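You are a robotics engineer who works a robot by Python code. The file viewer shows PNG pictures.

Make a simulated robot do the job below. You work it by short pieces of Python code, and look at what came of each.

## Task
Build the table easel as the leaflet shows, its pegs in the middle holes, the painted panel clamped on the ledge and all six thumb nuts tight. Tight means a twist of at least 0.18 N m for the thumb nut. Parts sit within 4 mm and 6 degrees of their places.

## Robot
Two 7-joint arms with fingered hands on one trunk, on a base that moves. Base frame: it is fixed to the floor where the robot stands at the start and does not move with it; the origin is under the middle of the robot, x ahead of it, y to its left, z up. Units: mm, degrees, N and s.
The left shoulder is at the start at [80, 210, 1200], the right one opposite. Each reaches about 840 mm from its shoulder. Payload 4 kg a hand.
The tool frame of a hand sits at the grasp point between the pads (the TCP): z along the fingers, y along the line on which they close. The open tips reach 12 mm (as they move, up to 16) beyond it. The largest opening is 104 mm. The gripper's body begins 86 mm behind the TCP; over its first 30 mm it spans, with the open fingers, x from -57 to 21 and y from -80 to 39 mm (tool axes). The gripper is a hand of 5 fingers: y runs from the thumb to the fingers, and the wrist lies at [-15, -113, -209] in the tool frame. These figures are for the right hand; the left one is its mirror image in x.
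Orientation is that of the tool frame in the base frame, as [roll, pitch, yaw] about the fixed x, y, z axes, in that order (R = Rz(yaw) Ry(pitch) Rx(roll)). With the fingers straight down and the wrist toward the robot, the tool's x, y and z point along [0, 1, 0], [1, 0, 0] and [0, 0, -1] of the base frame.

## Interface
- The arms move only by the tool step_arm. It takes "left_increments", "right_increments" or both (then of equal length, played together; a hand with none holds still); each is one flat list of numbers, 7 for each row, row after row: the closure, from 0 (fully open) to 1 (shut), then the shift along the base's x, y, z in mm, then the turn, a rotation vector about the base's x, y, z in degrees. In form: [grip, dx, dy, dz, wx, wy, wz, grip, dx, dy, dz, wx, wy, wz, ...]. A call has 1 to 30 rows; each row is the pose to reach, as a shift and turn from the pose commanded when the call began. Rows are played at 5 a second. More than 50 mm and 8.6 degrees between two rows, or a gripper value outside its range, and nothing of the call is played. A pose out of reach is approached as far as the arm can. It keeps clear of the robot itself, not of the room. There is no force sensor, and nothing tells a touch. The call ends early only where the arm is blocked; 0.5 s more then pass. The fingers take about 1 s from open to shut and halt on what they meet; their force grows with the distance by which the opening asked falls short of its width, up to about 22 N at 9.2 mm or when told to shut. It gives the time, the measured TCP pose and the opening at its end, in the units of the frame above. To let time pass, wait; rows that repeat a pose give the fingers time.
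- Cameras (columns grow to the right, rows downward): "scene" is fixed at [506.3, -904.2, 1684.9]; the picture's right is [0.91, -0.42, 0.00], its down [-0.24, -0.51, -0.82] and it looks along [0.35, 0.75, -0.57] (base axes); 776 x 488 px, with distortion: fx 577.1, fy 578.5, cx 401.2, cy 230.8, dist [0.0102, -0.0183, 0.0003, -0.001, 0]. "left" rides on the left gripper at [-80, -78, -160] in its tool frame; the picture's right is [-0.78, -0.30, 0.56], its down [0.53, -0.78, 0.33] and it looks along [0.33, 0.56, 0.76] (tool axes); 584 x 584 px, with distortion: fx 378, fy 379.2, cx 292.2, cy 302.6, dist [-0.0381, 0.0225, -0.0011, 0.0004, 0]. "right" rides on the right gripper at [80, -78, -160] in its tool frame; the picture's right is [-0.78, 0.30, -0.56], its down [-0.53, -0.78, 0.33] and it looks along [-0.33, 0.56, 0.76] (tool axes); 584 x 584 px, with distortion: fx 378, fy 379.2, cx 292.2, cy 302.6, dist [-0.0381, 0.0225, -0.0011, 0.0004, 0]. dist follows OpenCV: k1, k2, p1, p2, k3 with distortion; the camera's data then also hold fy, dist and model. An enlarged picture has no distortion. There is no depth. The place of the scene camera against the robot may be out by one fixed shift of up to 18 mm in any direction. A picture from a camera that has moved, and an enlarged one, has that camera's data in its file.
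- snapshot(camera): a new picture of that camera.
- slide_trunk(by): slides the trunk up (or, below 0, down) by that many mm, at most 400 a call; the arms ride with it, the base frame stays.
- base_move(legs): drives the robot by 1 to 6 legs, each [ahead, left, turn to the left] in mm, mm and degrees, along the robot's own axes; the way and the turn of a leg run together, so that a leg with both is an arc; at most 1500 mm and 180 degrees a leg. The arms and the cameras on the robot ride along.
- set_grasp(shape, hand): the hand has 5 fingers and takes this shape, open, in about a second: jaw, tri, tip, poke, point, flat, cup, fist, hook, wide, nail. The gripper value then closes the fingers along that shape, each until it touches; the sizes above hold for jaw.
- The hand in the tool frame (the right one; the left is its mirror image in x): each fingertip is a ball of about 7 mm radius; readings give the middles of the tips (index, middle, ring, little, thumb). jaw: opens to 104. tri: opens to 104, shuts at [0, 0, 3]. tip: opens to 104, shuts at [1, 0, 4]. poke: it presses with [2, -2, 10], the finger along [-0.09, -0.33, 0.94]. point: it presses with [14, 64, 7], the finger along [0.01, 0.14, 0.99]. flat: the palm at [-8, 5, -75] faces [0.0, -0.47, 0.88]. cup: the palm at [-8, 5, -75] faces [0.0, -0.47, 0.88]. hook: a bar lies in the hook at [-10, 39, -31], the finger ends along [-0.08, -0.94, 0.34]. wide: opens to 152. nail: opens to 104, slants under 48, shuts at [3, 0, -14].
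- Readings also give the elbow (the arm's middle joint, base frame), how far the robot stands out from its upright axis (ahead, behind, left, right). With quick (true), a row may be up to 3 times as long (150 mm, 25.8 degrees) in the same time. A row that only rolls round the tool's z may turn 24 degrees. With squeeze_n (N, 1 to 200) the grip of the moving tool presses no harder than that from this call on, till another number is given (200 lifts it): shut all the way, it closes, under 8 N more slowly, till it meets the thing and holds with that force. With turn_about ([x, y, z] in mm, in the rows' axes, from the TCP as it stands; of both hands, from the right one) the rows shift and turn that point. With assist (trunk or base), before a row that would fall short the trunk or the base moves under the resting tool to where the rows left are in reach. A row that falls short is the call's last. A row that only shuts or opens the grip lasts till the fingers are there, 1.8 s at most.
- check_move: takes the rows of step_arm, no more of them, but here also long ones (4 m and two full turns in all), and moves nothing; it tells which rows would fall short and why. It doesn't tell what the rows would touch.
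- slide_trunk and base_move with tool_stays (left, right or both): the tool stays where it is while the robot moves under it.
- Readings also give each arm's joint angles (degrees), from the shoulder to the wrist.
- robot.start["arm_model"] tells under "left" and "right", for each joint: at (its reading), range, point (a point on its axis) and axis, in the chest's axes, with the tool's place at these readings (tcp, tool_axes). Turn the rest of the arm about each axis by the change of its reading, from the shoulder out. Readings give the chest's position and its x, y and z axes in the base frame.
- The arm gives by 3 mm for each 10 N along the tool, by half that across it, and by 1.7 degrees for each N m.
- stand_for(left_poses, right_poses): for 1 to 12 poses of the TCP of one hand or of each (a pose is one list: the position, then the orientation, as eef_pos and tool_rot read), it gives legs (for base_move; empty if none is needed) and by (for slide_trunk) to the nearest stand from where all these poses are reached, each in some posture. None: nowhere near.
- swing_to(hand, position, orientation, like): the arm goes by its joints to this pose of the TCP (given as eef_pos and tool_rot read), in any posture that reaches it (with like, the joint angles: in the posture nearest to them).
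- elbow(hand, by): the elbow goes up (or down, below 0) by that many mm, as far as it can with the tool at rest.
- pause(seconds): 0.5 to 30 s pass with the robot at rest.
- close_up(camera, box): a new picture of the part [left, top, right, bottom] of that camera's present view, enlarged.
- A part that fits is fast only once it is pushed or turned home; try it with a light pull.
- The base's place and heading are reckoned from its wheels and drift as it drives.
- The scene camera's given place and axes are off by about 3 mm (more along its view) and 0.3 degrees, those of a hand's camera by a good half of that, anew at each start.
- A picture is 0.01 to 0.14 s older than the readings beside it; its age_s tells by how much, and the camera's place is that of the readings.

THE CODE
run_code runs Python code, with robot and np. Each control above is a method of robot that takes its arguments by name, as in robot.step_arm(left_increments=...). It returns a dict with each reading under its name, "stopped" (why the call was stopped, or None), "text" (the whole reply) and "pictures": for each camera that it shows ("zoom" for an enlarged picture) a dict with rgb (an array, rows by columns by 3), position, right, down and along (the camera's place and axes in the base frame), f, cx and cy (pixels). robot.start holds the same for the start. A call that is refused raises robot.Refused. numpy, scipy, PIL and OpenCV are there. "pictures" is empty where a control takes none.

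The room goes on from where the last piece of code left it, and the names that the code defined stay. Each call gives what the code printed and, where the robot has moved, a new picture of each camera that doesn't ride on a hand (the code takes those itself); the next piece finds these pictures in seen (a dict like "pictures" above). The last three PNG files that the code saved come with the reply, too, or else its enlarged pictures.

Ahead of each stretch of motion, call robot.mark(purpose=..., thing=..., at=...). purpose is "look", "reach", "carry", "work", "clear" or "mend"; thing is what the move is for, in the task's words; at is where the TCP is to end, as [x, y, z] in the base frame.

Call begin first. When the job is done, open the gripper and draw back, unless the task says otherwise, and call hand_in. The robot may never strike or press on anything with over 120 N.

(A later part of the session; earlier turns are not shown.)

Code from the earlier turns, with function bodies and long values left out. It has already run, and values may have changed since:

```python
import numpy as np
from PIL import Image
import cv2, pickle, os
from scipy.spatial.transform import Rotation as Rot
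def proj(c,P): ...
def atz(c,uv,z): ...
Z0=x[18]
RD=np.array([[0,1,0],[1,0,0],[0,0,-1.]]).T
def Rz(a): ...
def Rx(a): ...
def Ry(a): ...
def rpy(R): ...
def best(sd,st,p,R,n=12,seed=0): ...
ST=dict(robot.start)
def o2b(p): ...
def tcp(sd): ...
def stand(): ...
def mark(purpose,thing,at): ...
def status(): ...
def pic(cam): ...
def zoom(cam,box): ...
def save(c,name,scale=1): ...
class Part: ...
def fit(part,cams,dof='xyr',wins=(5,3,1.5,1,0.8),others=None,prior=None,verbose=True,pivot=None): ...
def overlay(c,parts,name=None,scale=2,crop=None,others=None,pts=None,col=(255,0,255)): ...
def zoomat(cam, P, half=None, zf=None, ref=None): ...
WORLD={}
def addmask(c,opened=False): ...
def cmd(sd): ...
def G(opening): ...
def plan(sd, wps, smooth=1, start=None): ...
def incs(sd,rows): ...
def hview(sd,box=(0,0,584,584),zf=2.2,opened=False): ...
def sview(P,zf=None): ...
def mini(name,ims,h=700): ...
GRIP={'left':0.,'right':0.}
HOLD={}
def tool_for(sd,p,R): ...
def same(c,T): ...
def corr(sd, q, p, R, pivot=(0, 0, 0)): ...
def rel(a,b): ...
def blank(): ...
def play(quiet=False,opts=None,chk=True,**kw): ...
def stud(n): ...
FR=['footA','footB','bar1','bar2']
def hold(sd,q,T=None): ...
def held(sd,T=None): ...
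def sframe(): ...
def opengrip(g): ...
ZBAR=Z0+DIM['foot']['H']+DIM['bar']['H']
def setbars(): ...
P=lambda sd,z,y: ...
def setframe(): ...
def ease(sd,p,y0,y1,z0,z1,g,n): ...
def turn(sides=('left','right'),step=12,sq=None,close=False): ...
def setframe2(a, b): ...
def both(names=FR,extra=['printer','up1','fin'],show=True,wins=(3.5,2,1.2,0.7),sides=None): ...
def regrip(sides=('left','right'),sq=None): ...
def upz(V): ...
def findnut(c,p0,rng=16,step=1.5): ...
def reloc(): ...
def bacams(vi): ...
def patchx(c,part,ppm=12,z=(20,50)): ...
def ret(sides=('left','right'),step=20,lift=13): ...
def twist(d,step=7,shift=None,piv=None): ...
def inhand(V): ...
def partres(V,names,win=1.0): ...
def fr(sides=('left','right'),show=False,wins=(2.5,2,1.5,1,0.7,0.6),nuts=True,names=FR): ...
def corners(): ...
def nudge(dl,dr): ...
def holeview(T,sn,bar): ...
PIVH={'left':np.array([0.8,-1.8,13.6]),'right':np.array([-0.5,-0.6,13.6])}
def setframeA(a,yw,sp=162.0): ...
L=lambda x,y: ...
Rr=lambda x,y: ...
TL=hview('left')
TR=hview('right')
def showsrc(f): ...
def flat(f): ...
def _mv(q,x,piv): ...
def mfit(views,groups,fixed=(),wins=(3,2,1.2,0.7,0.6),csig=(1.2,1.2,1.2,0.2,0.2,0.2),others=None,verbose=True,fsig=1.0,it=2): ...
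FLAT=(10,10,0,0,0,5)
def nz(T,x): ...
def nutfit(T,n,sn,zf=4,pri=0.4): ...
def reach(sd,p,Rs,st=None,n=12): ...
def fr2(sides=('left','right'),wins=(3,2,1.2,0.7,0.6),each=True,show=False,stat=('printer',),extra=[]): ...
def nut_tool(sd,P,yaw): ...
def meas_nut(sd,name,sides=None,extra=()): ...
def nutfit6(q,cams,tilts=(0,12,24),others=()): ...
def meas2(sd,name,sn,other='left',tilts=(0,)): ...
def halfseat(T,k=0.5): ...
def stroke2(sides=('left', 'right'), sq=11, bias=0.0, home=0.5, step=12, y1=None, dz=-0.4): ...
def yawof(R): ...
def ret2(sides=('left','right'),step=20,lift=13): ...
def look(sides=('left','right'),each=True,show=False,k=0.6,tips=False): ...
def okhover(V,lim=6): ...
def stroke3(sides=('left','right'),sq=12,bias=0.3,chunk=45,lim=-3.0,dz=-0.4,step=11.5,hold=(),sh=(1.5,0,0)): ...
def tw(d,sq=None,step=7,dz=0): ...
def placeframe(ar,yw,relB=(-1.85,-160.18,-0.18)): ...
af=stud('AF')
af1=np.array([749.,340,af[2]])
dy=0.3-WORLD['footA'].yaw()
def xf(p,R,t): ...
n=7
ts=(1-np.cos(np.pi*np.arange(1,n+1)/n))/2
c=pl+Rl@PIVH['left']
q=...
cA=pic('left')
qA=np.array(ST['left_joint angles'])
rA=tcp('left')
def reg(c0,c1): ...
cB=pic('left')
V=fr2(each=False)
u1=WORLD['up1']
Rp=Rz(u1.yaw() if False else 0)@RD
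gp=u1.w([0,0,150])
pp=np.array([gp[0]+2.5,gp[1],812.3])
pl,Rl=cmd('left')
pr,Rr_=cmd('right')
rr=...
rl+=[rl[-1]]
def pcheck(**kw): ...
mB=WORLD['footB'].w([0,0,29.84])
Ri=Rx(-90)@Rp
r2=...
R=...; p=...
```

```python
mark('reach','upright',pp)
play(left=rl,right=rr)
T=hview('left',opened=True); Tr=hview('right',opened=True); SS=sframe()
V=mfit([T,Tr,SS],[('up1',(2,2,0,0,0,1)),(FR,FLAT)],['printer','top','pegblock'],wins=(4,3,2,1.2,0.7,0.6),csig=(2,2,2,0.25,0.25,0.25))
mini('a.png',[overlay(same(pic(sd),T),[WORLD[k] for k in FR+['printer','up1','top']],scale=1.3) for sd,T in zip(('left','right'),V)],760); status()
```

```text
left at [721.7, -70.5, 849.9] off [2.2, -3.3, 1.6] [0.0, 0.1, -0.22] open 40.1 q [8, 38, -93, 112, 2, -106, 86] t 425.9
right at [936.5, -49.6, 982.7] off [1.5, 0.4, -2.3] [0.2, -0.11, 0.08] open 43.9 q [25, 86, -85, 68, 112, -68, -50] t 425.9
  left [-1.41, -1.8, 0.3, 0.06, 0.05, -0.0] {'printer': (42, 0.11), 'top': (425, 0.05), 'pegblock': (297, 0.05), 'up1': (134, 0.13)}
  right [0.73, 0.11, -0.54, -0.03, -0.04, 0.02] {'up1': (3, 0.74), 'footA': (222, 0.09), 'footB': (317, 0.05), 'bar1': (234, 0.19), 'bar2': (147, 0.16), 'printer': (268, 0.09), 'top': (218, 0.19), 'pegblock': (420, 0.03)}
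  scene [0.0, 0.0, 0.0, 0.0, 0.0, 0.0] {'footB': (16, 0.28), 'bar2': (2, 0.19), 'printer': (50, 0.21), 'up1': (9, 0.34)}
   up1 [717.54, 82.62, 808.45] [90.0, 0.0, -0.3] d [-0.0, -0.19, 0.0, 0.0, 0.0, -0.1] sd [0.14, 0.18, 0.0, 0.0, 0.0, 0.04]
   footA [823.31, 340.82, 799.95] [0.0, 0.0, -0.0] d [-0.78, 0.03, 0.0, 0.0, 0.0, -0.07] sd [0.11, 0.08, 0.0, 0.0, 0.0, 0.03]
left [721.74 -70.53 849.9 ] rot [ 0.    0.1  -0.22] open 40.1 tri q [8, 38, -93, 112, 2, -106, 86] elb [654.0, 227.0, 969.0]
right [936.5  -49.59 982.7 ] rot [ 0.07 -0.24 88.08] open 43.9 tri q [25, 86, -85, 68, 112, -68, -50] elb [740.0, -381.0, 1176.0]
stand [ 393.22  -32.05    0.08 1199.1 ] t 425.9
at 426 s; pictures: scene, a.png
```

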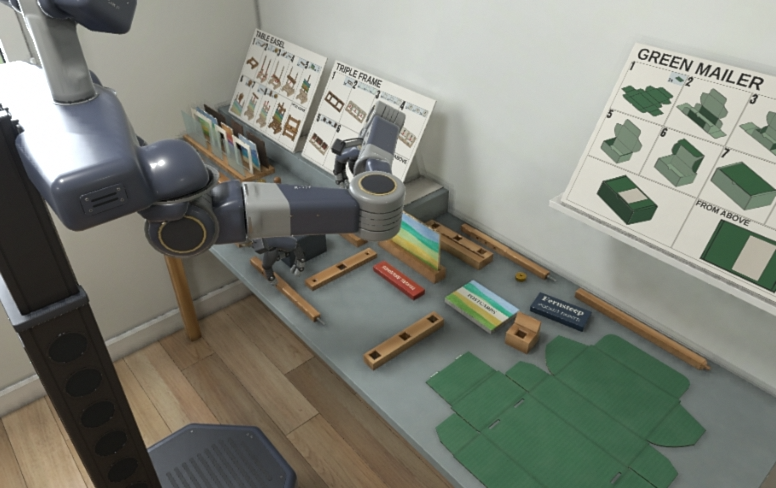

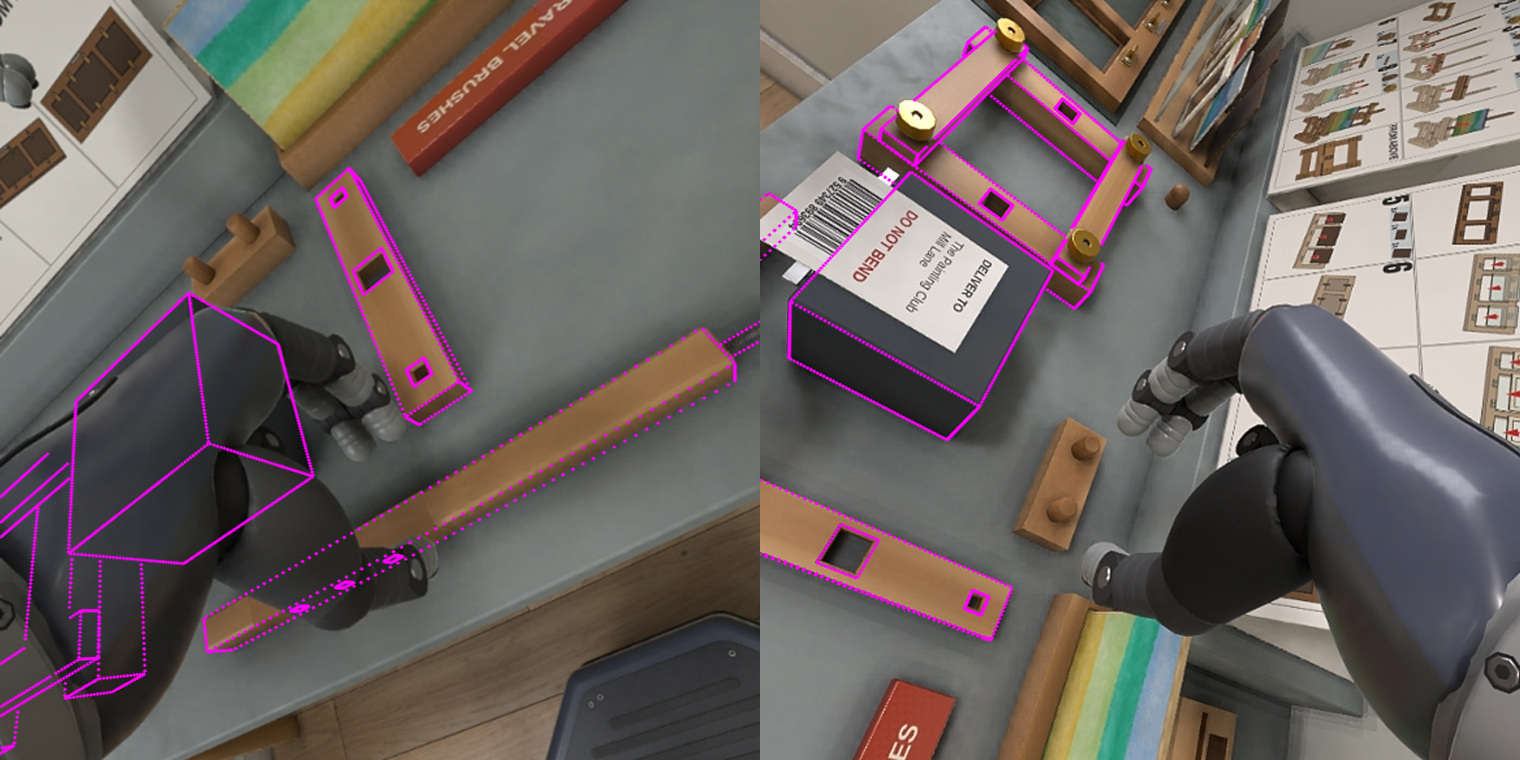

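```python
halfseat(V[0],0.8)
u1=WORLD['up1']; Rp=Rz(-0.3)@RD; gp=u1.w([0,0,150]); pp=np.array([gp[0]+2.5,gp[1],812.5])
rl=plan('left',[(pp+[0,0,8],Rp,G(38),80,40),(pp,Rp,G(38),40,40)]); rl+=[(pp,Rp,G(38)),(pp,Rp,1.0),(pp,Rp,1.0)]
play(opts=dict(squeeze_n=200),left=rl)
print(np.round(ST['left_fingertips'],1).tolist())
T=hview('left'); T=mfit([T],[('up1',(3,1,1,0.5,3,2),gp)],['printer','top','pegblock'],wins=(3,2,1.2,0.7,0.6),csig=(2,2,2,0.25,0.25,0.25))[0]
hold('left',WORLD['up1'],T)
mini('a.png',[overlay(same(pic('left'),T),[WORLD['up1']],scale=1.3)],600); status()
```

```text
left at [721.7, -66.9, 813.1] off [2.4, 0.5, 0.6] [0.0, 0.1, 0.08] open 12.8 q [13, 36, -100, 108, -2, -100, 88] t 428.8
[[-9.4, 12.5, 4.0], [9.7, 12.2, 2.8], [25.1, -6.7, -56.6], [35.6, -7.9, -63.2], [-0.1, -16.1, 3.3]]
  left [-0.78, -1.03, 1.1, -0.19, -0.08, -0.02] {'printer': (86, 0.07), 'top': (453, 0.08), 'pegblock': (210, 0.05), 'up1': (177, 0.08)}
   up1 [717.34, 82.09, 810.07] [90.57, -3.46, -0.22] d [0.1, -0.53, 0.14, 0.55, -3.46, 0.1] sd [0.19, 0.32, 0.36, 0.34, 0.33, 0.13]
  in hand [148.68, -3.75, 2.43] [-89.4, 3.4, 90.0] tcp [720.4, -66.6, 812.7] cmd off [1.2, 0.8, 0.2]
left [721.68 -66.87 813.1 ] rot [ 0.    0.1  -0.22] open 12.8 tri q [13, 36, -100, 108, -2, -100, 88] elb [636.0, 242.0, 954.0]
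right [936.57 -49.72 982.8 ] rot [ 0.07 -0.24 87.98] open 43.9 tri q [25, 86, -85, 68, 112, -67, -50] elb [740.0, -381.0, 1176.0]
stand [ 393.22  -32.05    0.08 1199.1 ] t 428.8
at 429 s; pictures: scene, a.png
```

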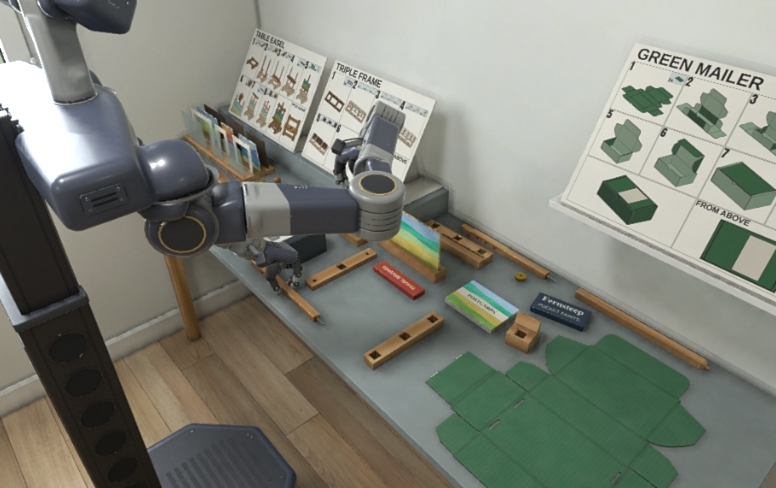

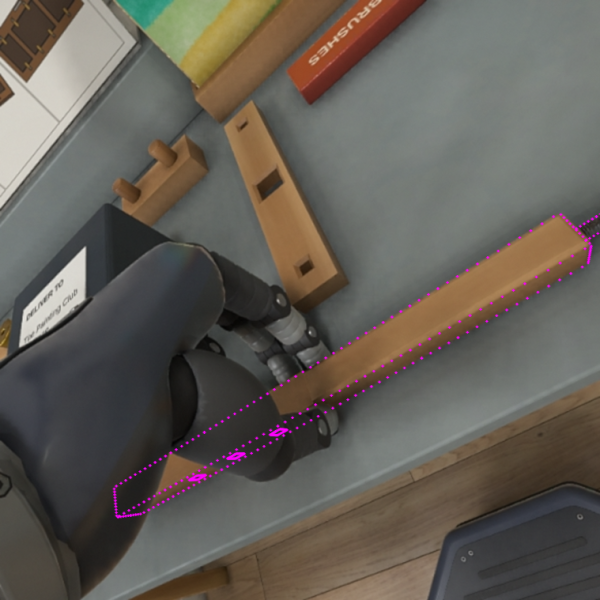

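```python
halfseat(T,0.5)
fB=WORLD['footB']; mB=fB.w([0,0,29.84]); ph,Rh=tool_for('left',mB+[0,0,9],fB.R); p0,R0=cmd('left')
rl=plan('left',[(p0+[-1,0,20],R0,1.0,70,40),(p0+[-5,0,105],R0,1.0,170,40),(np.array([712,40,1035.]),Rx(-62)@R0,1.0,180,40),(np.array([765,160,1040.]),Rh,1.0,180,40),(ph+[-8,0,35],Rh,1.0,130,40),(ph,Rh,1.0,60,40)]); rl+=[rl[-1]]*2
# lowest point of the upright along the way
n_,k_,pr_,Rr_=HOLD['left']; print([ (r[0]+r[1]@pr_).round().astype(int).tolist() for r in rl])
mark('carry','upright',ph-[0,0,36])
play(left=rl)
def meas_part(sd,name,sides=('left','right'),grp=None,pri=(4,4,3,3,3,4),pivz=150,stat=('printer',),wins=(5,3,2,1.2,0.7,0.6),show=True,scene=True,verbose=True):
    grp=FR if grp is None else grp
    V=[hview(s,opened=GRIP[s]<0.6) for s in sides]; S=[sframe()] if scene else []
    V=mfit(V+S,[(grp,FLAT)],list(stat),wins=(4,3,2,1.2,0.7),csig=(2,2,2,0.25,0.25,0.25),fsig=2,verbose=False)[:len(sides)]
    T=V[sides.index(sd)]; q=held(sd,T); WORLD[name]=q
    if scene:
        S2=sview([q.w([0,0,pivz])],zf=3.5); S=S+(S2 if isinstance(S2,list) else [S2])
        S=[[c for s_ in S for c in (s_ if isinstance(s_,list) else [s_])]]
    V=mfit(V+S,[(name,pri,q.w([0,0,pivz])),(grp,(1,1,0,0,0,0.5))],list(stat),wins=wins,csig=(2,2,2,0.25,0.25,0.25),fsig=2,verbose=verbose)
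    T=V[sides.index(sd)]; q=WORLD[name]; hold(sd,q,T)
    if show: mini('a.png',[overlay(same(pic(s),T_),[q]+[WORLD[k] for k in grp],scale=1.2) for s,T_ in zip(sides,V)],700)
    return V,T,q
V,T,q=meas_part('left','up1'); print('rel to foot',rel(WORLD['footB'],q)); status()
```

```text
[[716, 82, 817], [716, 82, 834], [714, 82, 865], [713, 82, 898], [712, 88, 912], [711, 98, 907], [711, 106, 902], [711, 111, 899], [710, 114, 896], [710, 114, 896], [709, 113, 897], [709, 110, 900], [718, 116, 898], [732, 130, 893], [746, 143, 891], [761, 155, 890], [782, 166, 885], [804, 176, 877], [815, 181, 867], [818, 181, 856], [820, 181, 844], [822, 181, 839], [822, 181, 839], [822, 181, 839]]
left hand would fall short: row 10, 11, 12, 13, 14, 15, 16 (row 10: the arm would meet the robot's body; short by 20.0 mm and 8.0 degrees; another posture of the arm reaches the last pose; with assist the robot looks for a place from which the rows are in reach)
left fingertips at the last pose, as now bent (base frame): [[744.0, 408.0, 997.0], [744.0, 409.0, 979.0], [713.0, 462.0, 962.0], [710.0, 468.0, 951.0], [717.0, 403.0, 988.0]]
Traceback (most recent call last):
  File "code170", line 8, in <module>
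    play(left=rl)
    ~~~~^^^^^^^^^
  File "code30", line 8, in play
    if 'every row is in reach' not in t: print(t); raise RuntimeError('not in reach; nothing moved')
                                                   ^^^^^^^^^^^^^^^^^^^^^^^^^^^^^^^^^^^^^^^^^^^^^^^^^
RuntimeError: not in reach; nothing moved
at 429 s; pictures: scene
```

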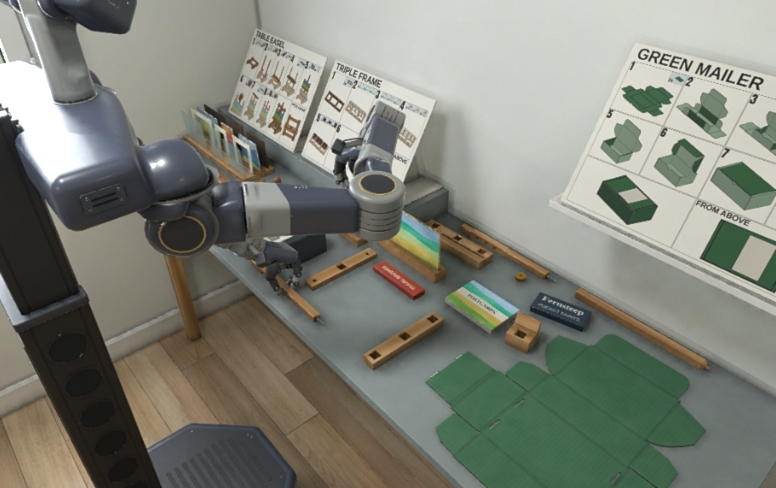

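```python
def low(sd,rows,pts=((0,0,0),)):
    n_,k_,pr_,Rr_=HOLD[sd]; return [[(r[0]+r[1]@(pr_+Rr_@np.array(P,float))).round().astype(int).tolist() for r in rows] for P in pts]
rl=plan('left',[(p0+[-1,0,20],R0,1.0,70,40),(p0+[-4,0,108],R0,1.0,170,40),(np.array([775,45,965.]),Rx(-18)@R0,1.0,180,40),(np.array([812,150,1030.]),Rx(-68)@R0,1.0,180,40),(ph+[0,0,30],Rh,1.0,130,40),(ph,Rh,1.0,60,40)]); rl+=[rl[-1]]*2
print(low('left',rl,((0,0,0),(0,0,303)))); ok=pcheck(left=rl)
```

```text
[[[716, 82, 817], [716, 82, 833], [715, 82, 863], [714, 82, 896], [718, 92, 917], [733, 120, 917], [749, 147, 917], [764, 173, 917], [775, 190, 912], [781, 197, 904], [786, 202, 898], [792, 205, 893], [798, 206, 890], [803, 205, 890], [809, 203, 889], [814, 196, 881], [818, 188, 873], [821, 182, 867], [822, 181, 856], [822, 181, 844], [822, 181, 839], [822, 181, 839], [822, 181, 839]], [[715, -221, 814], [715, -221, 830], [714, -221, 860], [712, -221, 893], [717, -211, 923], [732, -182, 947], [748, -151, 971], [763, -120, 995], [774, -92, 1022], [779, -68, 1051], [785, -41, 1079], [791, -11, 1105], [797, 20, 1130], [802, 54, 1152], [808, 88, 1169], [812, 120, 1174], [817, 151, 1174], [821, 177, 1170], [822, 181, 1159], [822, 181, 1147], [822, 181, 1142], [822, 181, 1142], [822, 181, 1142]]]
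23 every row is in reach
left fingertips at the last pose, as now bent (base frame): [[744.0, 408.0, 997.0], [744.0, 409.0, 979.0], [713.0, 462.0, 962.0], [710.0, 468.0, 951.0], [717.0, 403.0, 988.0]]
at 429 s; pictures: scene
```

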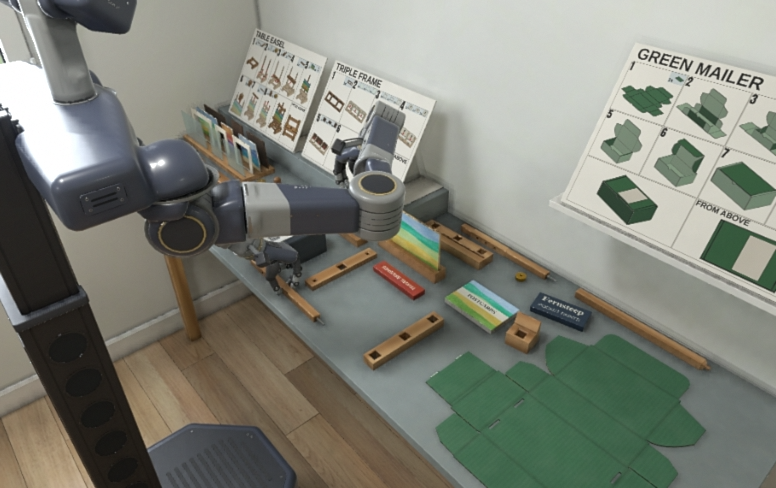

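```python
play(left=rl)
def meas_part(sd,name,sides=('left','right'),grp=None,pri=(4,4,3,3,3,4),pivz=150,stat=('printer',),wins=(5,3,2,1.2,0.7,0.6),show=True,scene=True,verbose=True):
    grp=FR if grp is None else grp
    V=[hview(s,opened=GRIP[s]<0.6) for s in sides]; S=[sframe()] if scene else []
    V=mfit(V+S,[(grp,FLAT)],list(stat),wins=(4,3,2,1.2,0.7),csig=(2,2,2,0.25,0.25,0.25),fsig=2,verbose=False)[:len(sides)]
    T=V[sides.index(sd)]; q=held(sd,T); WORLD[name]=q
    if scene:
        S2=sview([q.w([0,0,pivz])],zf=3.5); S=[S[0]+(S2 if isinstance(S2,list) else [S2])]
    V=mfit(V+S,[(name,pri,q.w([0,0,pivz])),(grp,(1,1,0,0,0,0.5))],list(stat),wins=wins,csig=(2,2,2,0.25,0.25,0.25),fsig=2,verbose=verbose)
    T=V[sides.index(sd)]; q=WORLD[name]; hold(sd,q,T)
    if show: mini('a.png',[overlay(same(pic(s),T_),[q]+[WORLD[k] for k in grp],scale=1.2) for s,T_ in zip(sides,V)],700)
    return V,T,q
V,T,q=meas_part('left','up1'); print('rel to foot',rel(WORLD['footB'],q)); status()
```

```text
left at [825.8, 186.2, 986.7] off [0.2, 1.7, -0.7] [0.07, 0.45, 0.2] open 10.5 q [95, 28, -76, 88, 116, -76, 5] t 433.6
  left [1.49, -1.78, -0.57, -0.36, -0.36, 0.23] {'up1': (167, 0.19), 'printer': (137, 0.36), 'footB': (9, 0.12)}
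  right [-1.11, 1.95, 0.18, -0.06, -0.03, 0.03] {'up1': (122, 0.19), 'footA': (152, 0.08), 'footB': (276, 0.07), 'bar1': (236, 0.18), 'bar2': (153, 0.12), 'printer': (299, 0.12)}
  scene [0.0, 0.0, 0.0, 0.0, 0.0, 0.0] {'up1': (130, 0.2), 'footB': (22, 0.11), 'bar2': (16, 0.39), 'printer': (79, 0.4)}
   up1 [818.85, 182.62, 838.27] [-0.43, 1.8, -5.07] d [-1.2, 0.31, -1.3, -0.54, 1.39, -4.8] sd [0.14, 0.29, 0.2, 0.11, 0.05, 0.3]
   footA [823.31, 340.99, 799.95] [0.0, 0.0, 0.06] d [-0.07, 0.1, 0.0, 0.0, 0.0, 0.05] sd [0.2, 0.12, 0.0, 0.0, 0.0, 0.07]
  in hand [148.87, -7.36, 3.02] [-89.6, -1.7, 88.3] tcp [826.9, 187.3, 987.1] cmd off [1.2, 2.7, -0.4]
rel to foot ([-3.14, 1.74, 38.32], [-0.43, 1.8, -4.83])
left [825.83 186.22 986.7 ] rot [-90.54   3.09  -2.45] open 10.5 tri q [95, 28, -76, 88, 116, -76, 5] elb [443.0, 310.0, 934.0]
right [936.25 -49.73 985.1 ] rot [-0.   -0.16 87.98] open 43.9 tri q [25, 86, -85, 68, 112, -68, -50] elb [739.0, -383.0, 1174.0]
stand [ 393.22  -32.05    0.08 1199.3 ] t 433.6
at 434 s; pictures: scene, a.png
```

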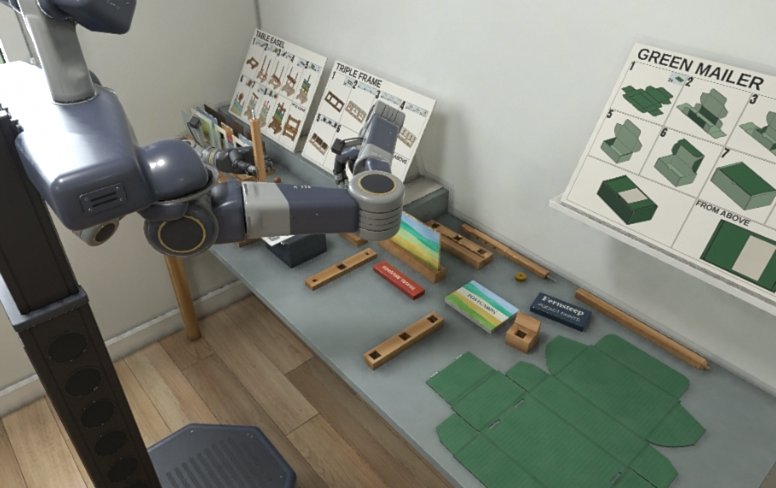

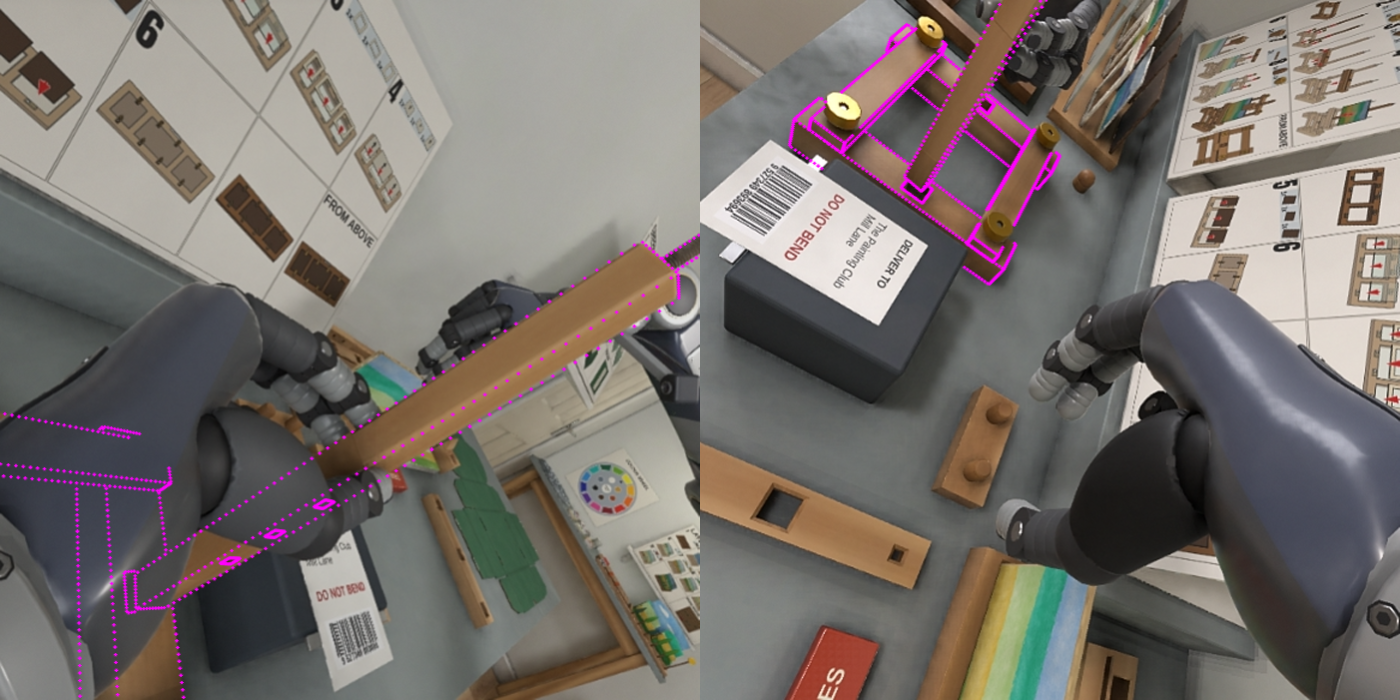

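```python
halfseat(T,0.7); qn=held('left'); fB=WORLD['footB']; mB=fB.w([0,0,29.84])
p,R=corr('left',qn,mB+[0,0,4],fB.R)
rl=plan('left',[(p,R,1.0,25,10)]); rl+=[rl[-1]]*2
play(left=rl)
def meas_up(name,foot):
    V,T,q=meas_part('left',name,show=False,verbose=False); f=WORLD[foot]; m=f.w([0,0,29.84])
    zr=[same(zoomat('right',[m+[0,0,15]],zf=6,ref=same(pic('right'),V[1])),V[1])]; zr[0]['x']=V[1][0]['x']
    S2=sview([q.w([0,0,200])],zf=5); S2=S2 if isinstance(S2,list) else [S2]
    V=mfit([V[0],V[1]+zr,V[2]+S2],[(name,(3,3,2,2,2,4),q.w([0,0,150])),(FR,(1,1,0,0,0,0.5))],['printer'],wins=(1.5,1,0.7,0.5),csig=(2,2,2,0.25,0.25,0.25),fsig=2)
    q=WORLD[name]; hold('left',q,V[0]); print('rel to foot',rel(WORLD[foot],q))
    mini('a.png',[overlay(V[1][-1],[q,WORLD[foot]],scale=1),V[1][-1]['rgb'],overlay(S2[0],[q],scale=1)],584)
    return V,V[0],q
V,T,q=meas_up('up1','footB')
```

```text
left at [824.8, 183.0, 984.3] off [-0.1, -2.1, 1.5] [-0.08, -0.06, -0.43] open 10.5 q [101, 20, -75, 91, 109, -77, 4] t 435.8
  in hand [149.99, -4.84, 2.91] [-89.8, -1.2, 89.4] tcp [824.3, 185.6, 984.7] cmd off [-0.6, 0.5, 2.0]
  left [1.32, -0.64, -0.66, -0.2, -0.14, 0.31] {'up1': (114, 0.1), 'printer': (164, 0.23), 'footB': (8, 0.03)}
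  right [-1.11, 1.87, -0.16, -0.02, 0.02, 0.09] {'up1': (157, 0.14), 'footA': (156, 0.08), 'footB': (301, 0.05), 'bar1': (239, 0.16), 'bar2': (157, 0.11), 'printer': (297, 0.09)}
  scene [0.0, 0.0, 0.0, 0.0, 0.0, 0.0] {'up1': (201, 0.24), 'footB': (24, 0.07), 'bar2': (12, 0.71), 'printer': (90, 0.39)}
   up1 [824.45, 181.38, 834.27] [-0.1, -1.38, -0.11] d [-0.19, -0.38, -0.45, 0.26, -0.06, -0.17] sd [0.13, 0.26, 0.18, 0.08, 0.05, 0.27]
   footA [823.48, 340.83, 799.95] [0.0, 0.0, 0.0] d [-0.1, -0.03, 0.0, 0.0, 0.0, 0.04] sd [0.19, 0.11, 0.0, 0.0, 0.0, 0.07]
  in hand [149.83, -5.07, 1.98] [-89.4, -1.3, 89.3] tcp [824.1, 185.2, 984.2] cmd off [-0.7, 0.1, 1.4]
rel to foot ([2.46, 0.69, 34.31], [-0.1, -1.38, 0.19])
at 436 s; pictures: scene
```

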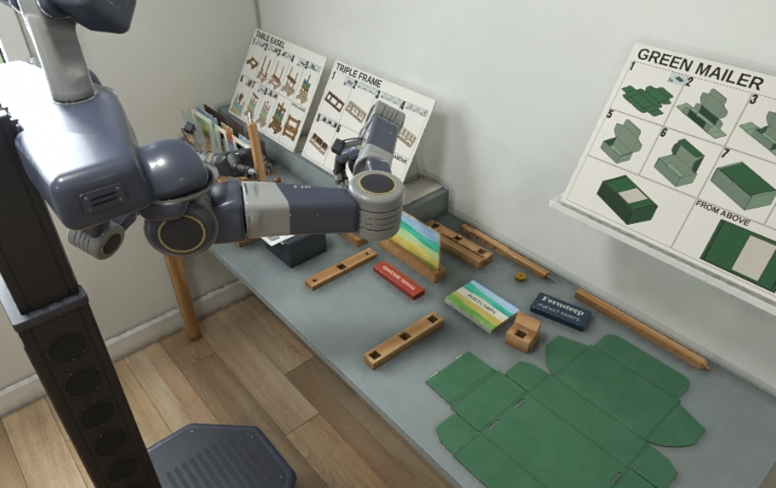

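```python
import os; print(os.getcwd(),[f for f in os.listdir('.') if f.endswith('.png')][:50])
c=V[1][-1]; uv=proj(c,mB[None]+[0,0,8])[0].astype(int); 
crop=lambda im:cv2.resize(np.asarray(im)[max(0,uv[1]-130):uv[1]+130,max(0,uv[0]-130):uv[0]+130],None,fx=2.5,fy=2.5,interpolation=cv2.INTER_CUBIC)
ov=overlay(c,[q,WORLD['footB']],scale=1)
Image.fromarray(np.hstack([crop(c['rgb']),crop(ov)])).save('c.png')
```

```text
/workdir/runs/start0 ['a.png', 'c.png', 's.png', 'z.png', 'b.png']
at 436 s; pictures: c.png
```

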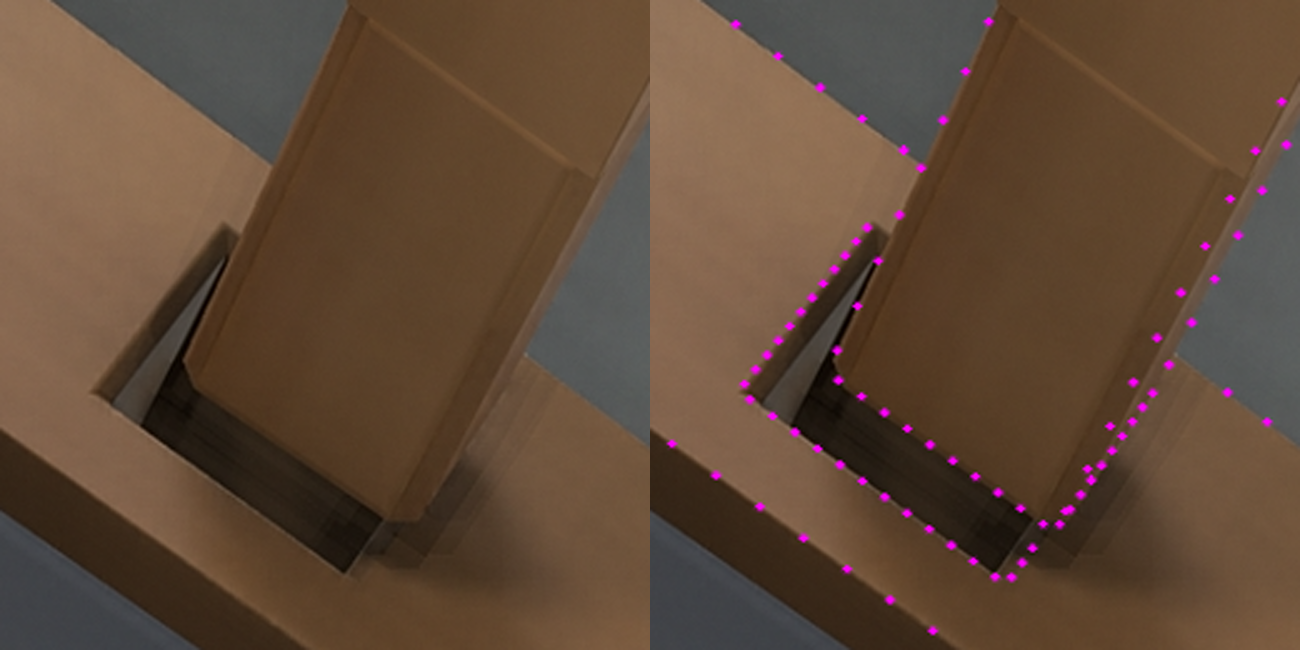

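```python
halfseat(T,0.6); qn=held('left'); c=qn.w([0,0,150]); qn.R=Ry(0.3)@qn.R; qn.p=c-qn.R@[0,0,150]
fB=WORLD['footB']; mB=fB.w([0,0,29.84])
p,R=corr('left',qn,mB+[0,0,2.5],fB.R)
rl=[(p+[0,0,1],R,1.0),(p,R,1.0),(p-[0,0,2],R,1.0),(p-[0,0,4],R,1.0),(p-[0,0,6],R,1.0),(p-[0,0,6],R,1.0)]
play(left=rl)
def meas_up(name,foot,other='right'):
    V,T,q=meas_part('left',name,show=False,verbose=False); f=WORLD[foot]; m=f.w([0,0,29.84])
    zr=[same(zoomat('right',[m+[0,0,15]],zf=6,ref=same(pic('right'),V[1])),V[1])]; zr[0]['x']=V[1][0]['x']
    S2=sview([q.w([0,0,200])],zf=5); S2=S2 if isinstance(S2,list) else [S2]
    V=mfit([V[0],V[1]+zr,V[2]+S2],[(name,(3,3,2,2,2,4),q.w([0,0,150])),(FR,(1,1,0,0,0,0.5))],['printer'],wins=(1.5,1,0.7,0.5),csig=(2,2,2,0.25,0.25,0.25),fsig=2,verbose=False)
    q=WORLD[name]; hold('left',q,V[0]); print('rel to foot',rel(WORLD[foot],q),'A',WORLD['footA'].p.round(1),round(WORLD['footA'].yaw(),2))
    c=V[1][-1]; uv=proj(c,m[None]+[0,0,8])[0].astype(int)
    crop=lambda im:cv2.resize(np.asarray(im)[max(0,uv[1]-130):uv[1]+130,max(0,uv[0]-130):uv[0]+130],(520,520),interpolation=cv2.INTER_CUBIC)
    Image.fromarray(np.hstack([crop(c['rgb']),crop(overlay(c,[q,WORLD[foot]],scale=1))])).save('c%d.png'%(int(ST['t']*10)%7))
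    return V,V[0],q
V,T,q=meas_up('up1','footB')
```

```text
left at [827.4, 181.4, 976.5] off [2.1, -2.8, 0.3] [0.46, 0.47, -0.02] open 10.6 q [96, 15, -66, 90, 103, -82, 6] t 437.2
  in hand [149.53, -6.07, 1.07] [-89.0, 0.7, 89.1] tcp [826.1, 183.8, 978.6] cmd off [0.8, -0.4, 2.4]
  in hand [149.71, -6.03, 1.48] [-89.2, -0.4, 89.0] tcp [826.2, 183.8, 978.9] cmd off [0.9, -0.4, 2.8]
rel to foot ([0.33, 1.51, 29.21], [0.82, 0.14, 1.08]) A [823.6 340.9 800. ] -0.03
at 437 s; pictures: scene, c4.png
```

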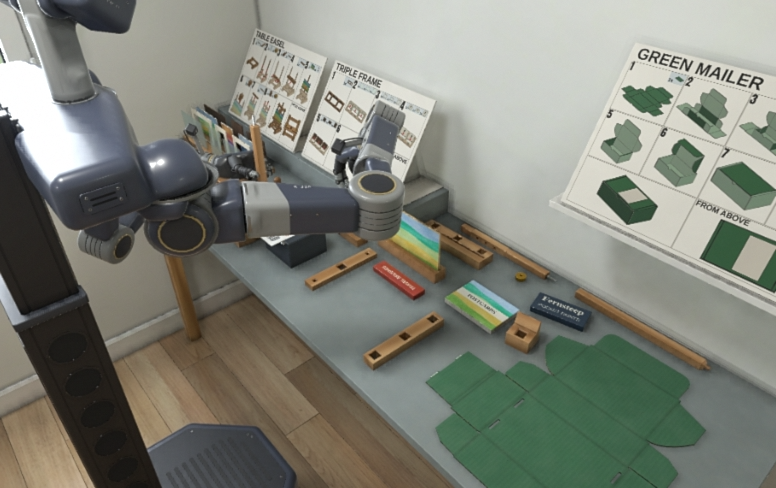

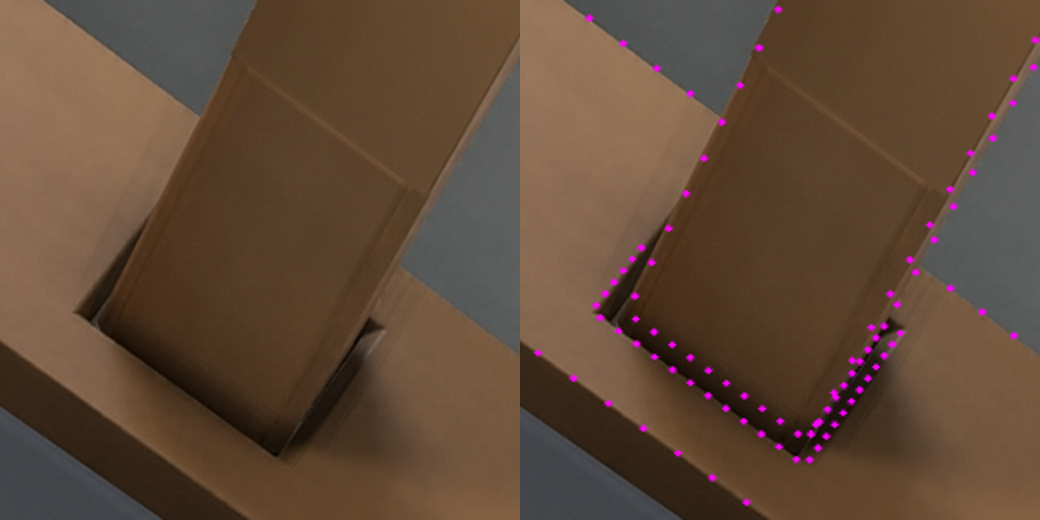

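```python
p0,R0=cmd('left'); mark('work','upright',p0-[0,0,25])
rl=[(p0+[-0.3,0.3,-d],R0,1.0) for d in(3,7,11,15,18,20,20)]
play(left=rl)
V,T,q=meas_up('up1','footB')
```

```text
left at [825.5, 183.2, 955.7] off [0.5, -1.3, -0.5] [0.46, 0.47, -0.02] open 10.6 q [91, 11, -57, 87, 100, -86, 3] t 439.0
  in hand [149.68, -4.31, 1.63] [-89.3, -0.9, 89.7] tcp [824.4, 183.7, 956.2] cmd off [-0.6, -0.8, 0.0]
  in hand [149.67, -4.46, 1.49] [-89.3, -1.6, 89.6] tcp [824.4, 183.4, 956.0] cmd off [-0.6, -1.1, -0.2]
rel to foot ([0.34, 0.12, 6.36], [0.29, -0.54, -0.19]) A [823.5 340.8 800. ] -0.01
at 439 s; pictures: scene, c1.png
```

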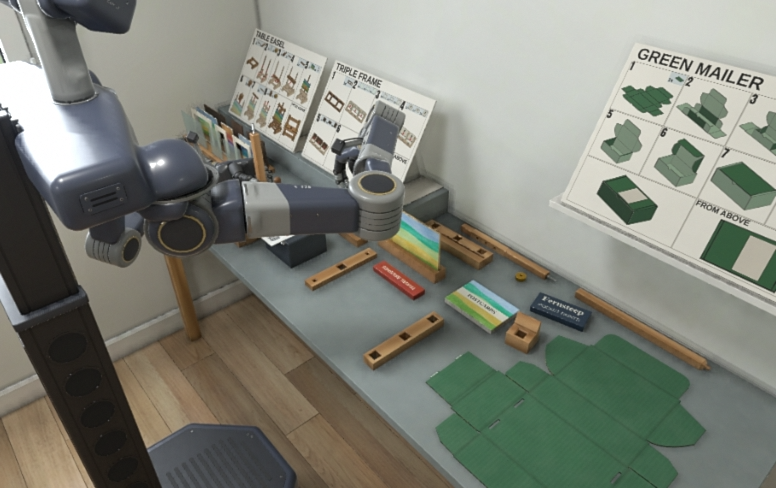

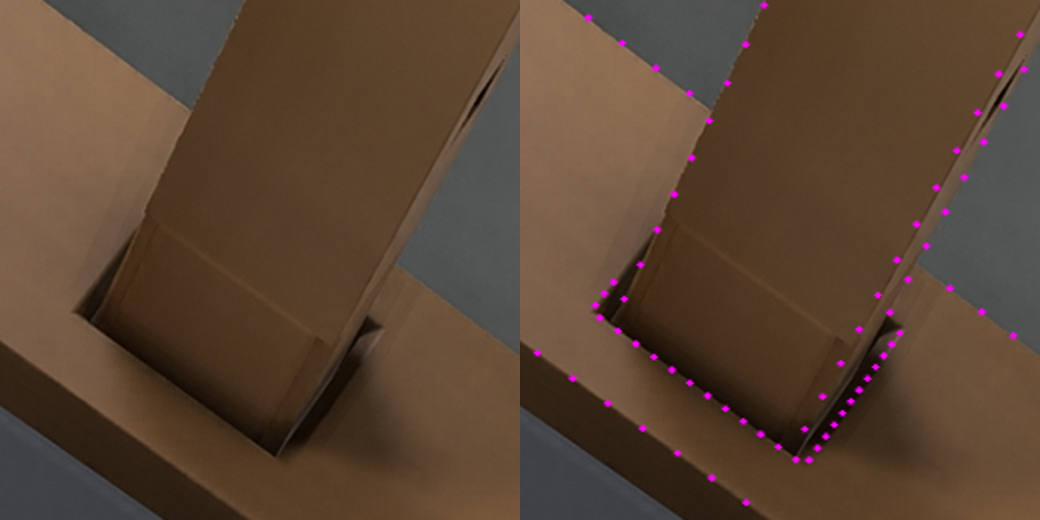

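```python
p0,R0=cmd('left')
rl=[(p0+[0.6,0.6,-d],R0,1.0) for d in(2.5,5,7,8.5,8.5)]
play(left=rl)
V,T,q=meas_up('up1','footB'); print(np.round(ST['left_fingertips'],1)[[0,1,4]].tolist())
```

```text
left at [823.8, 183.6, 952.0] off [-1.8, -1.5, 4.3] [0.15, -0.06, -0.02] open 11.4 q [90, 11, -57, 86, 100, -86, 1] t 440.1
  in hand [147.36, -5.24, 1.8] [-89.3, 0.3, 89.4] tcp [824.3, 184.5, 952.3] cmd off [-1.3, -0.6, 4.7]
  in hand [147.29, -5.27, 1.81] [-89.2, -1.3, 89.4] tcp [824.5, 184.5, 952.2] cmd off [-1.1, -0.6, 4.6]
rel to foot ([0.54, 0.29, 4.94], [0.11, -0.59, 0.17]) A [823.2 340.7 800. ] 0.04
[[-7.8, 11.0, 4.2], [10.9, 10.0, 2.5], [-1.2, -15.8, 3.1]]
at 440 s; pictures: scene, c5.png
```

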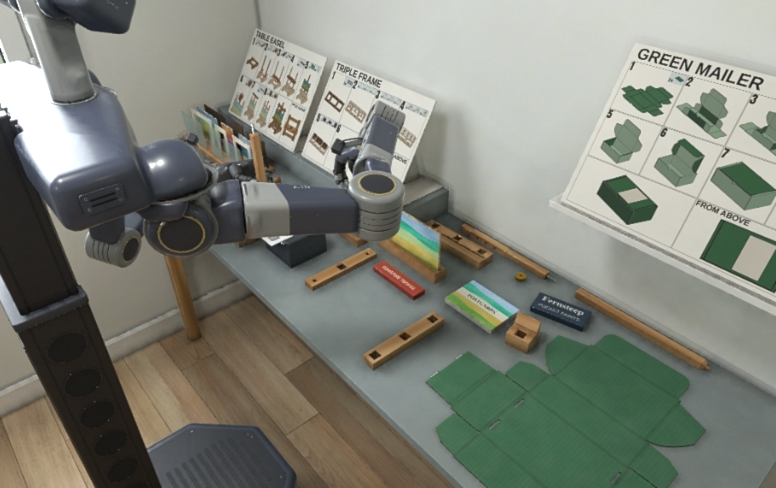

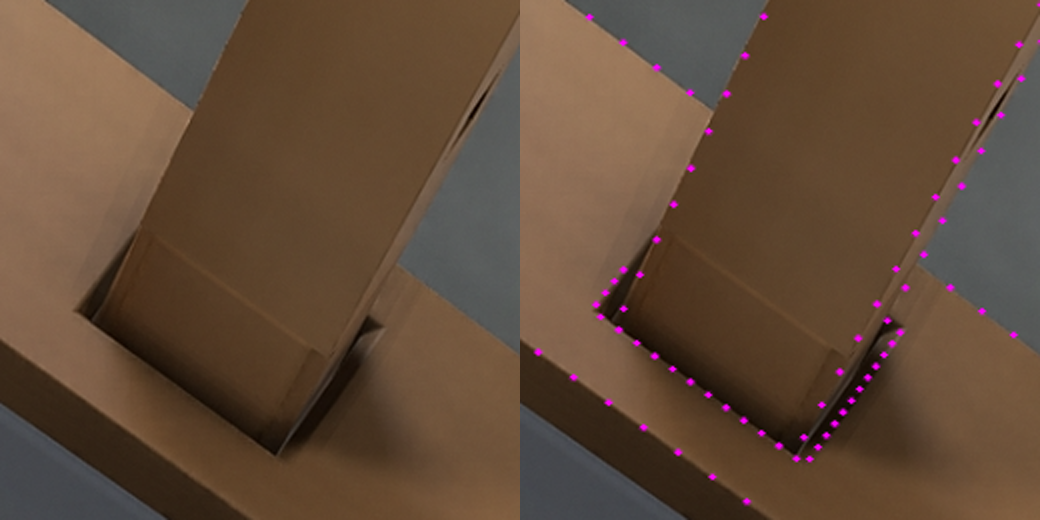

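```python
p0,R0=cmd('left')
rl=[(p0+[0,0,d],R0,1.0) for d in(4,8,11,11)]
play(left=rl)
fB0=WORLD['footB'].copy(); sav={n:WORLD[n].copy() for n in FR+['up1']}
Vv=[hview('left'),hview('right',opened=True)]; SS=sframe(); S2=sview([q.w([0,0,200])],zf=5); S2=S2 if isinstance(S2,list) else [S2]
Vv[1]+=[zoomat('right',[mB+[0,0,15]],zf=6)]
WORLD['up1'].p[2]+=3
piv=WORLD['footA'].w([0,18,0])
Vv=mfit([Vv[0],nz(Vv[1],V[1][0]['x']),SS+S2],[('up1',(3,3,3,2,2,2),q.w([0,0,150])),(FR,(1,1,0,2,1,0.5),piv)],['printer','top','pegblock'],wins=(3,2,1.5,1,0.7,0.5),csig=(2,2,2,0.25,0.25,0.25),fsig=1)
print('rel',rel(WORLD['footB'],WORLD['up1']),'footB',WORLD['footB'].p)
c=Vv[1][-1]; uv=proj(c,mB[None]+[0,0,8])[0].astype(int)
crop=lambda im:cv2.resize(np.asarray(im)[max(0,uv[1]-130):uv[1]+130,max(0,uv[0]-130):uv[0]+130],(520,520),interpolation=cv2.INTER_CUBIC)
Image.fromarray(np.hstack([crop(c['rgb']),crop(overlay(c,[sav['footB']],scale=1))])).save('c.png')
```

```text
left at [827.1, 182.9, 959.5] off [1.5, -2.2, 0.8] [0.37, 0.5, -0.22] open 10.3 q [90, 12, -57, 87, 100, -86, 3] t 441.3
  left [0.36, 0.29, -0.32, -0.03, -0.14, -0.14] {'up1': (123, 0.12), 'bar1': (3, 0.19), 'printer': (127, 0.18), 'pegblock': (132, 0.07), 'footB': (23, 0.07)}
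  right [-1.32, 1.63, 0.24, 0.07, 0.08, 0.11] {'up1': (147, 0.27), 'footA': (140, 0.07), 'footB': (297, 0.06), 'bar1': (241, 0.19), 'bar2': (154, 0.12), 'printer': (302, 0.09), 'top': (228, 0.23), 'pegblock': (419, 0.03)}
  scene [0.0, 0.0, 0.0, 0.0, 0.0, 0.0] {'up1': (83, 0.29), 'footB': (22, 0.08), 'bar2': (10, 0.44), 'printer': (76, 0.36)}
   up1 [822.36, 180.07, 809.49] [-0.09, -0.48, 0.79] d [0.31, -0.32, 1.6, -0.2, 0.11, 0.87] sd [0.08, 0.22, 0.19, 0.13, 0.04, 0.28]
   footA [823.23, 340.5, 799.97] [-0.08, -0.02, -0.01] d [0.09, -0.24, 0.0, -0.08, -0.02, -0.05] sd [0.16, 0.11, 0.0, 0.03, 0.06, 0.03]
rel ([0.65, -0.32, 9.31], [-0.01, -0.47, 1.09]) footB [821.71 180.38 800.18]
at 441 s; pictures: scene, c.png
```

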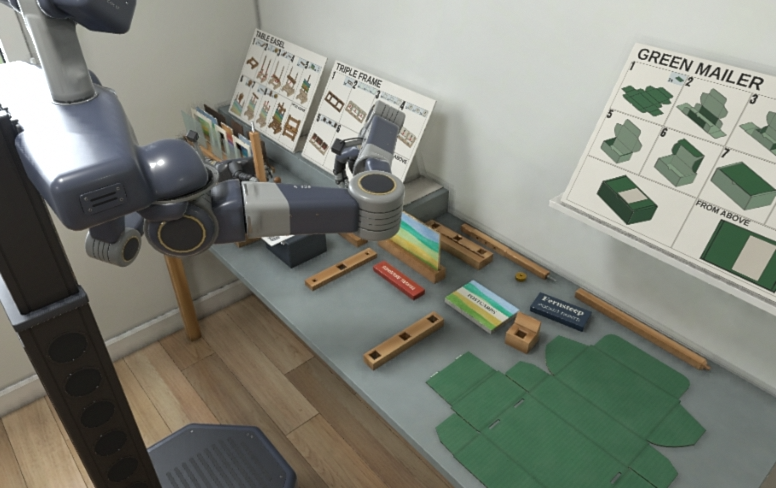

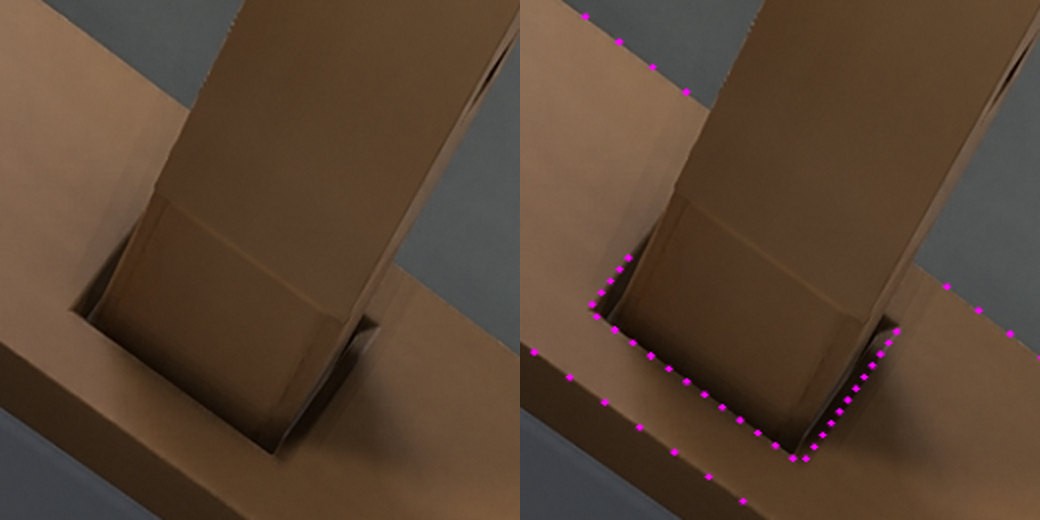

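```python
for n in sav: 
    if n!='up1': WORLD[n]=sav[n]
fA_=Part('fa','foot',[833.24,366.8,Z0],-22.6); T_=nz(TL,[-3.3,1.29,-0.91,-0.07,-0.06,-0.01]); fA_=fit(fA_,T_,'xyr',(1.5,0.7),[],verbose=False)
fB_=Part('fb','foot',[769.6,219.8,Z0],-22.9); T2_=nz(TR,[3.74,-0.76,1.17,-0.08,-0.1,0.09]); fB_=fit(fB_,T2_,'xyr',(1.5,0.7),[],verbose=False)
out=[]
for f,TT in((fA_,T_),(fB_,T2_)):
    m=f.w([0,0,29.84]); c=min(TT,key=lambda c:np.abs(proj(c,m[None])[0]-292).max()); uv=proj(c,m[None])[0].astype(int); print(uv,((c['position']-m)@f.R).round())
    x0,y0=np.clip(uv-90,0,584-180); im=(255*(c['rgb'][y0:y0+180,x0:x0+180]/255.)**0.5).astype(np.uint8); im=cv2.resize(im,(720,720),interpolation=cv2.INTER_CUBIC); im2=im.copy()
    for d,col in((1.25,(255,255,255)),(25,(255,0,255)),(29.8,(0,255,0))):
        P=f.w(np.array([[sx*9.25,sy*9.25,29.84-d] for sx,sy in((1,1),(1,-1),(-1,-1),(-1,1))])); w=((proj(c,P)-[x0,y0]+0.5)*4-0.5).round().astype(np.int32); cv2.polylines(im2,[w],True,col,1)
    out.append(np.hstack([im,im2]))
Image.fromarray(np.vstack(out)).save('m.png')
z=zoom('right',(470,0,584,150)); save(z,'l.png',1.5)
```

```text
[255 380] [-23.  69. 185.]
[434 398] [-77.  43. 183.]
at 441 s; pictures: m.png, l.png
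```

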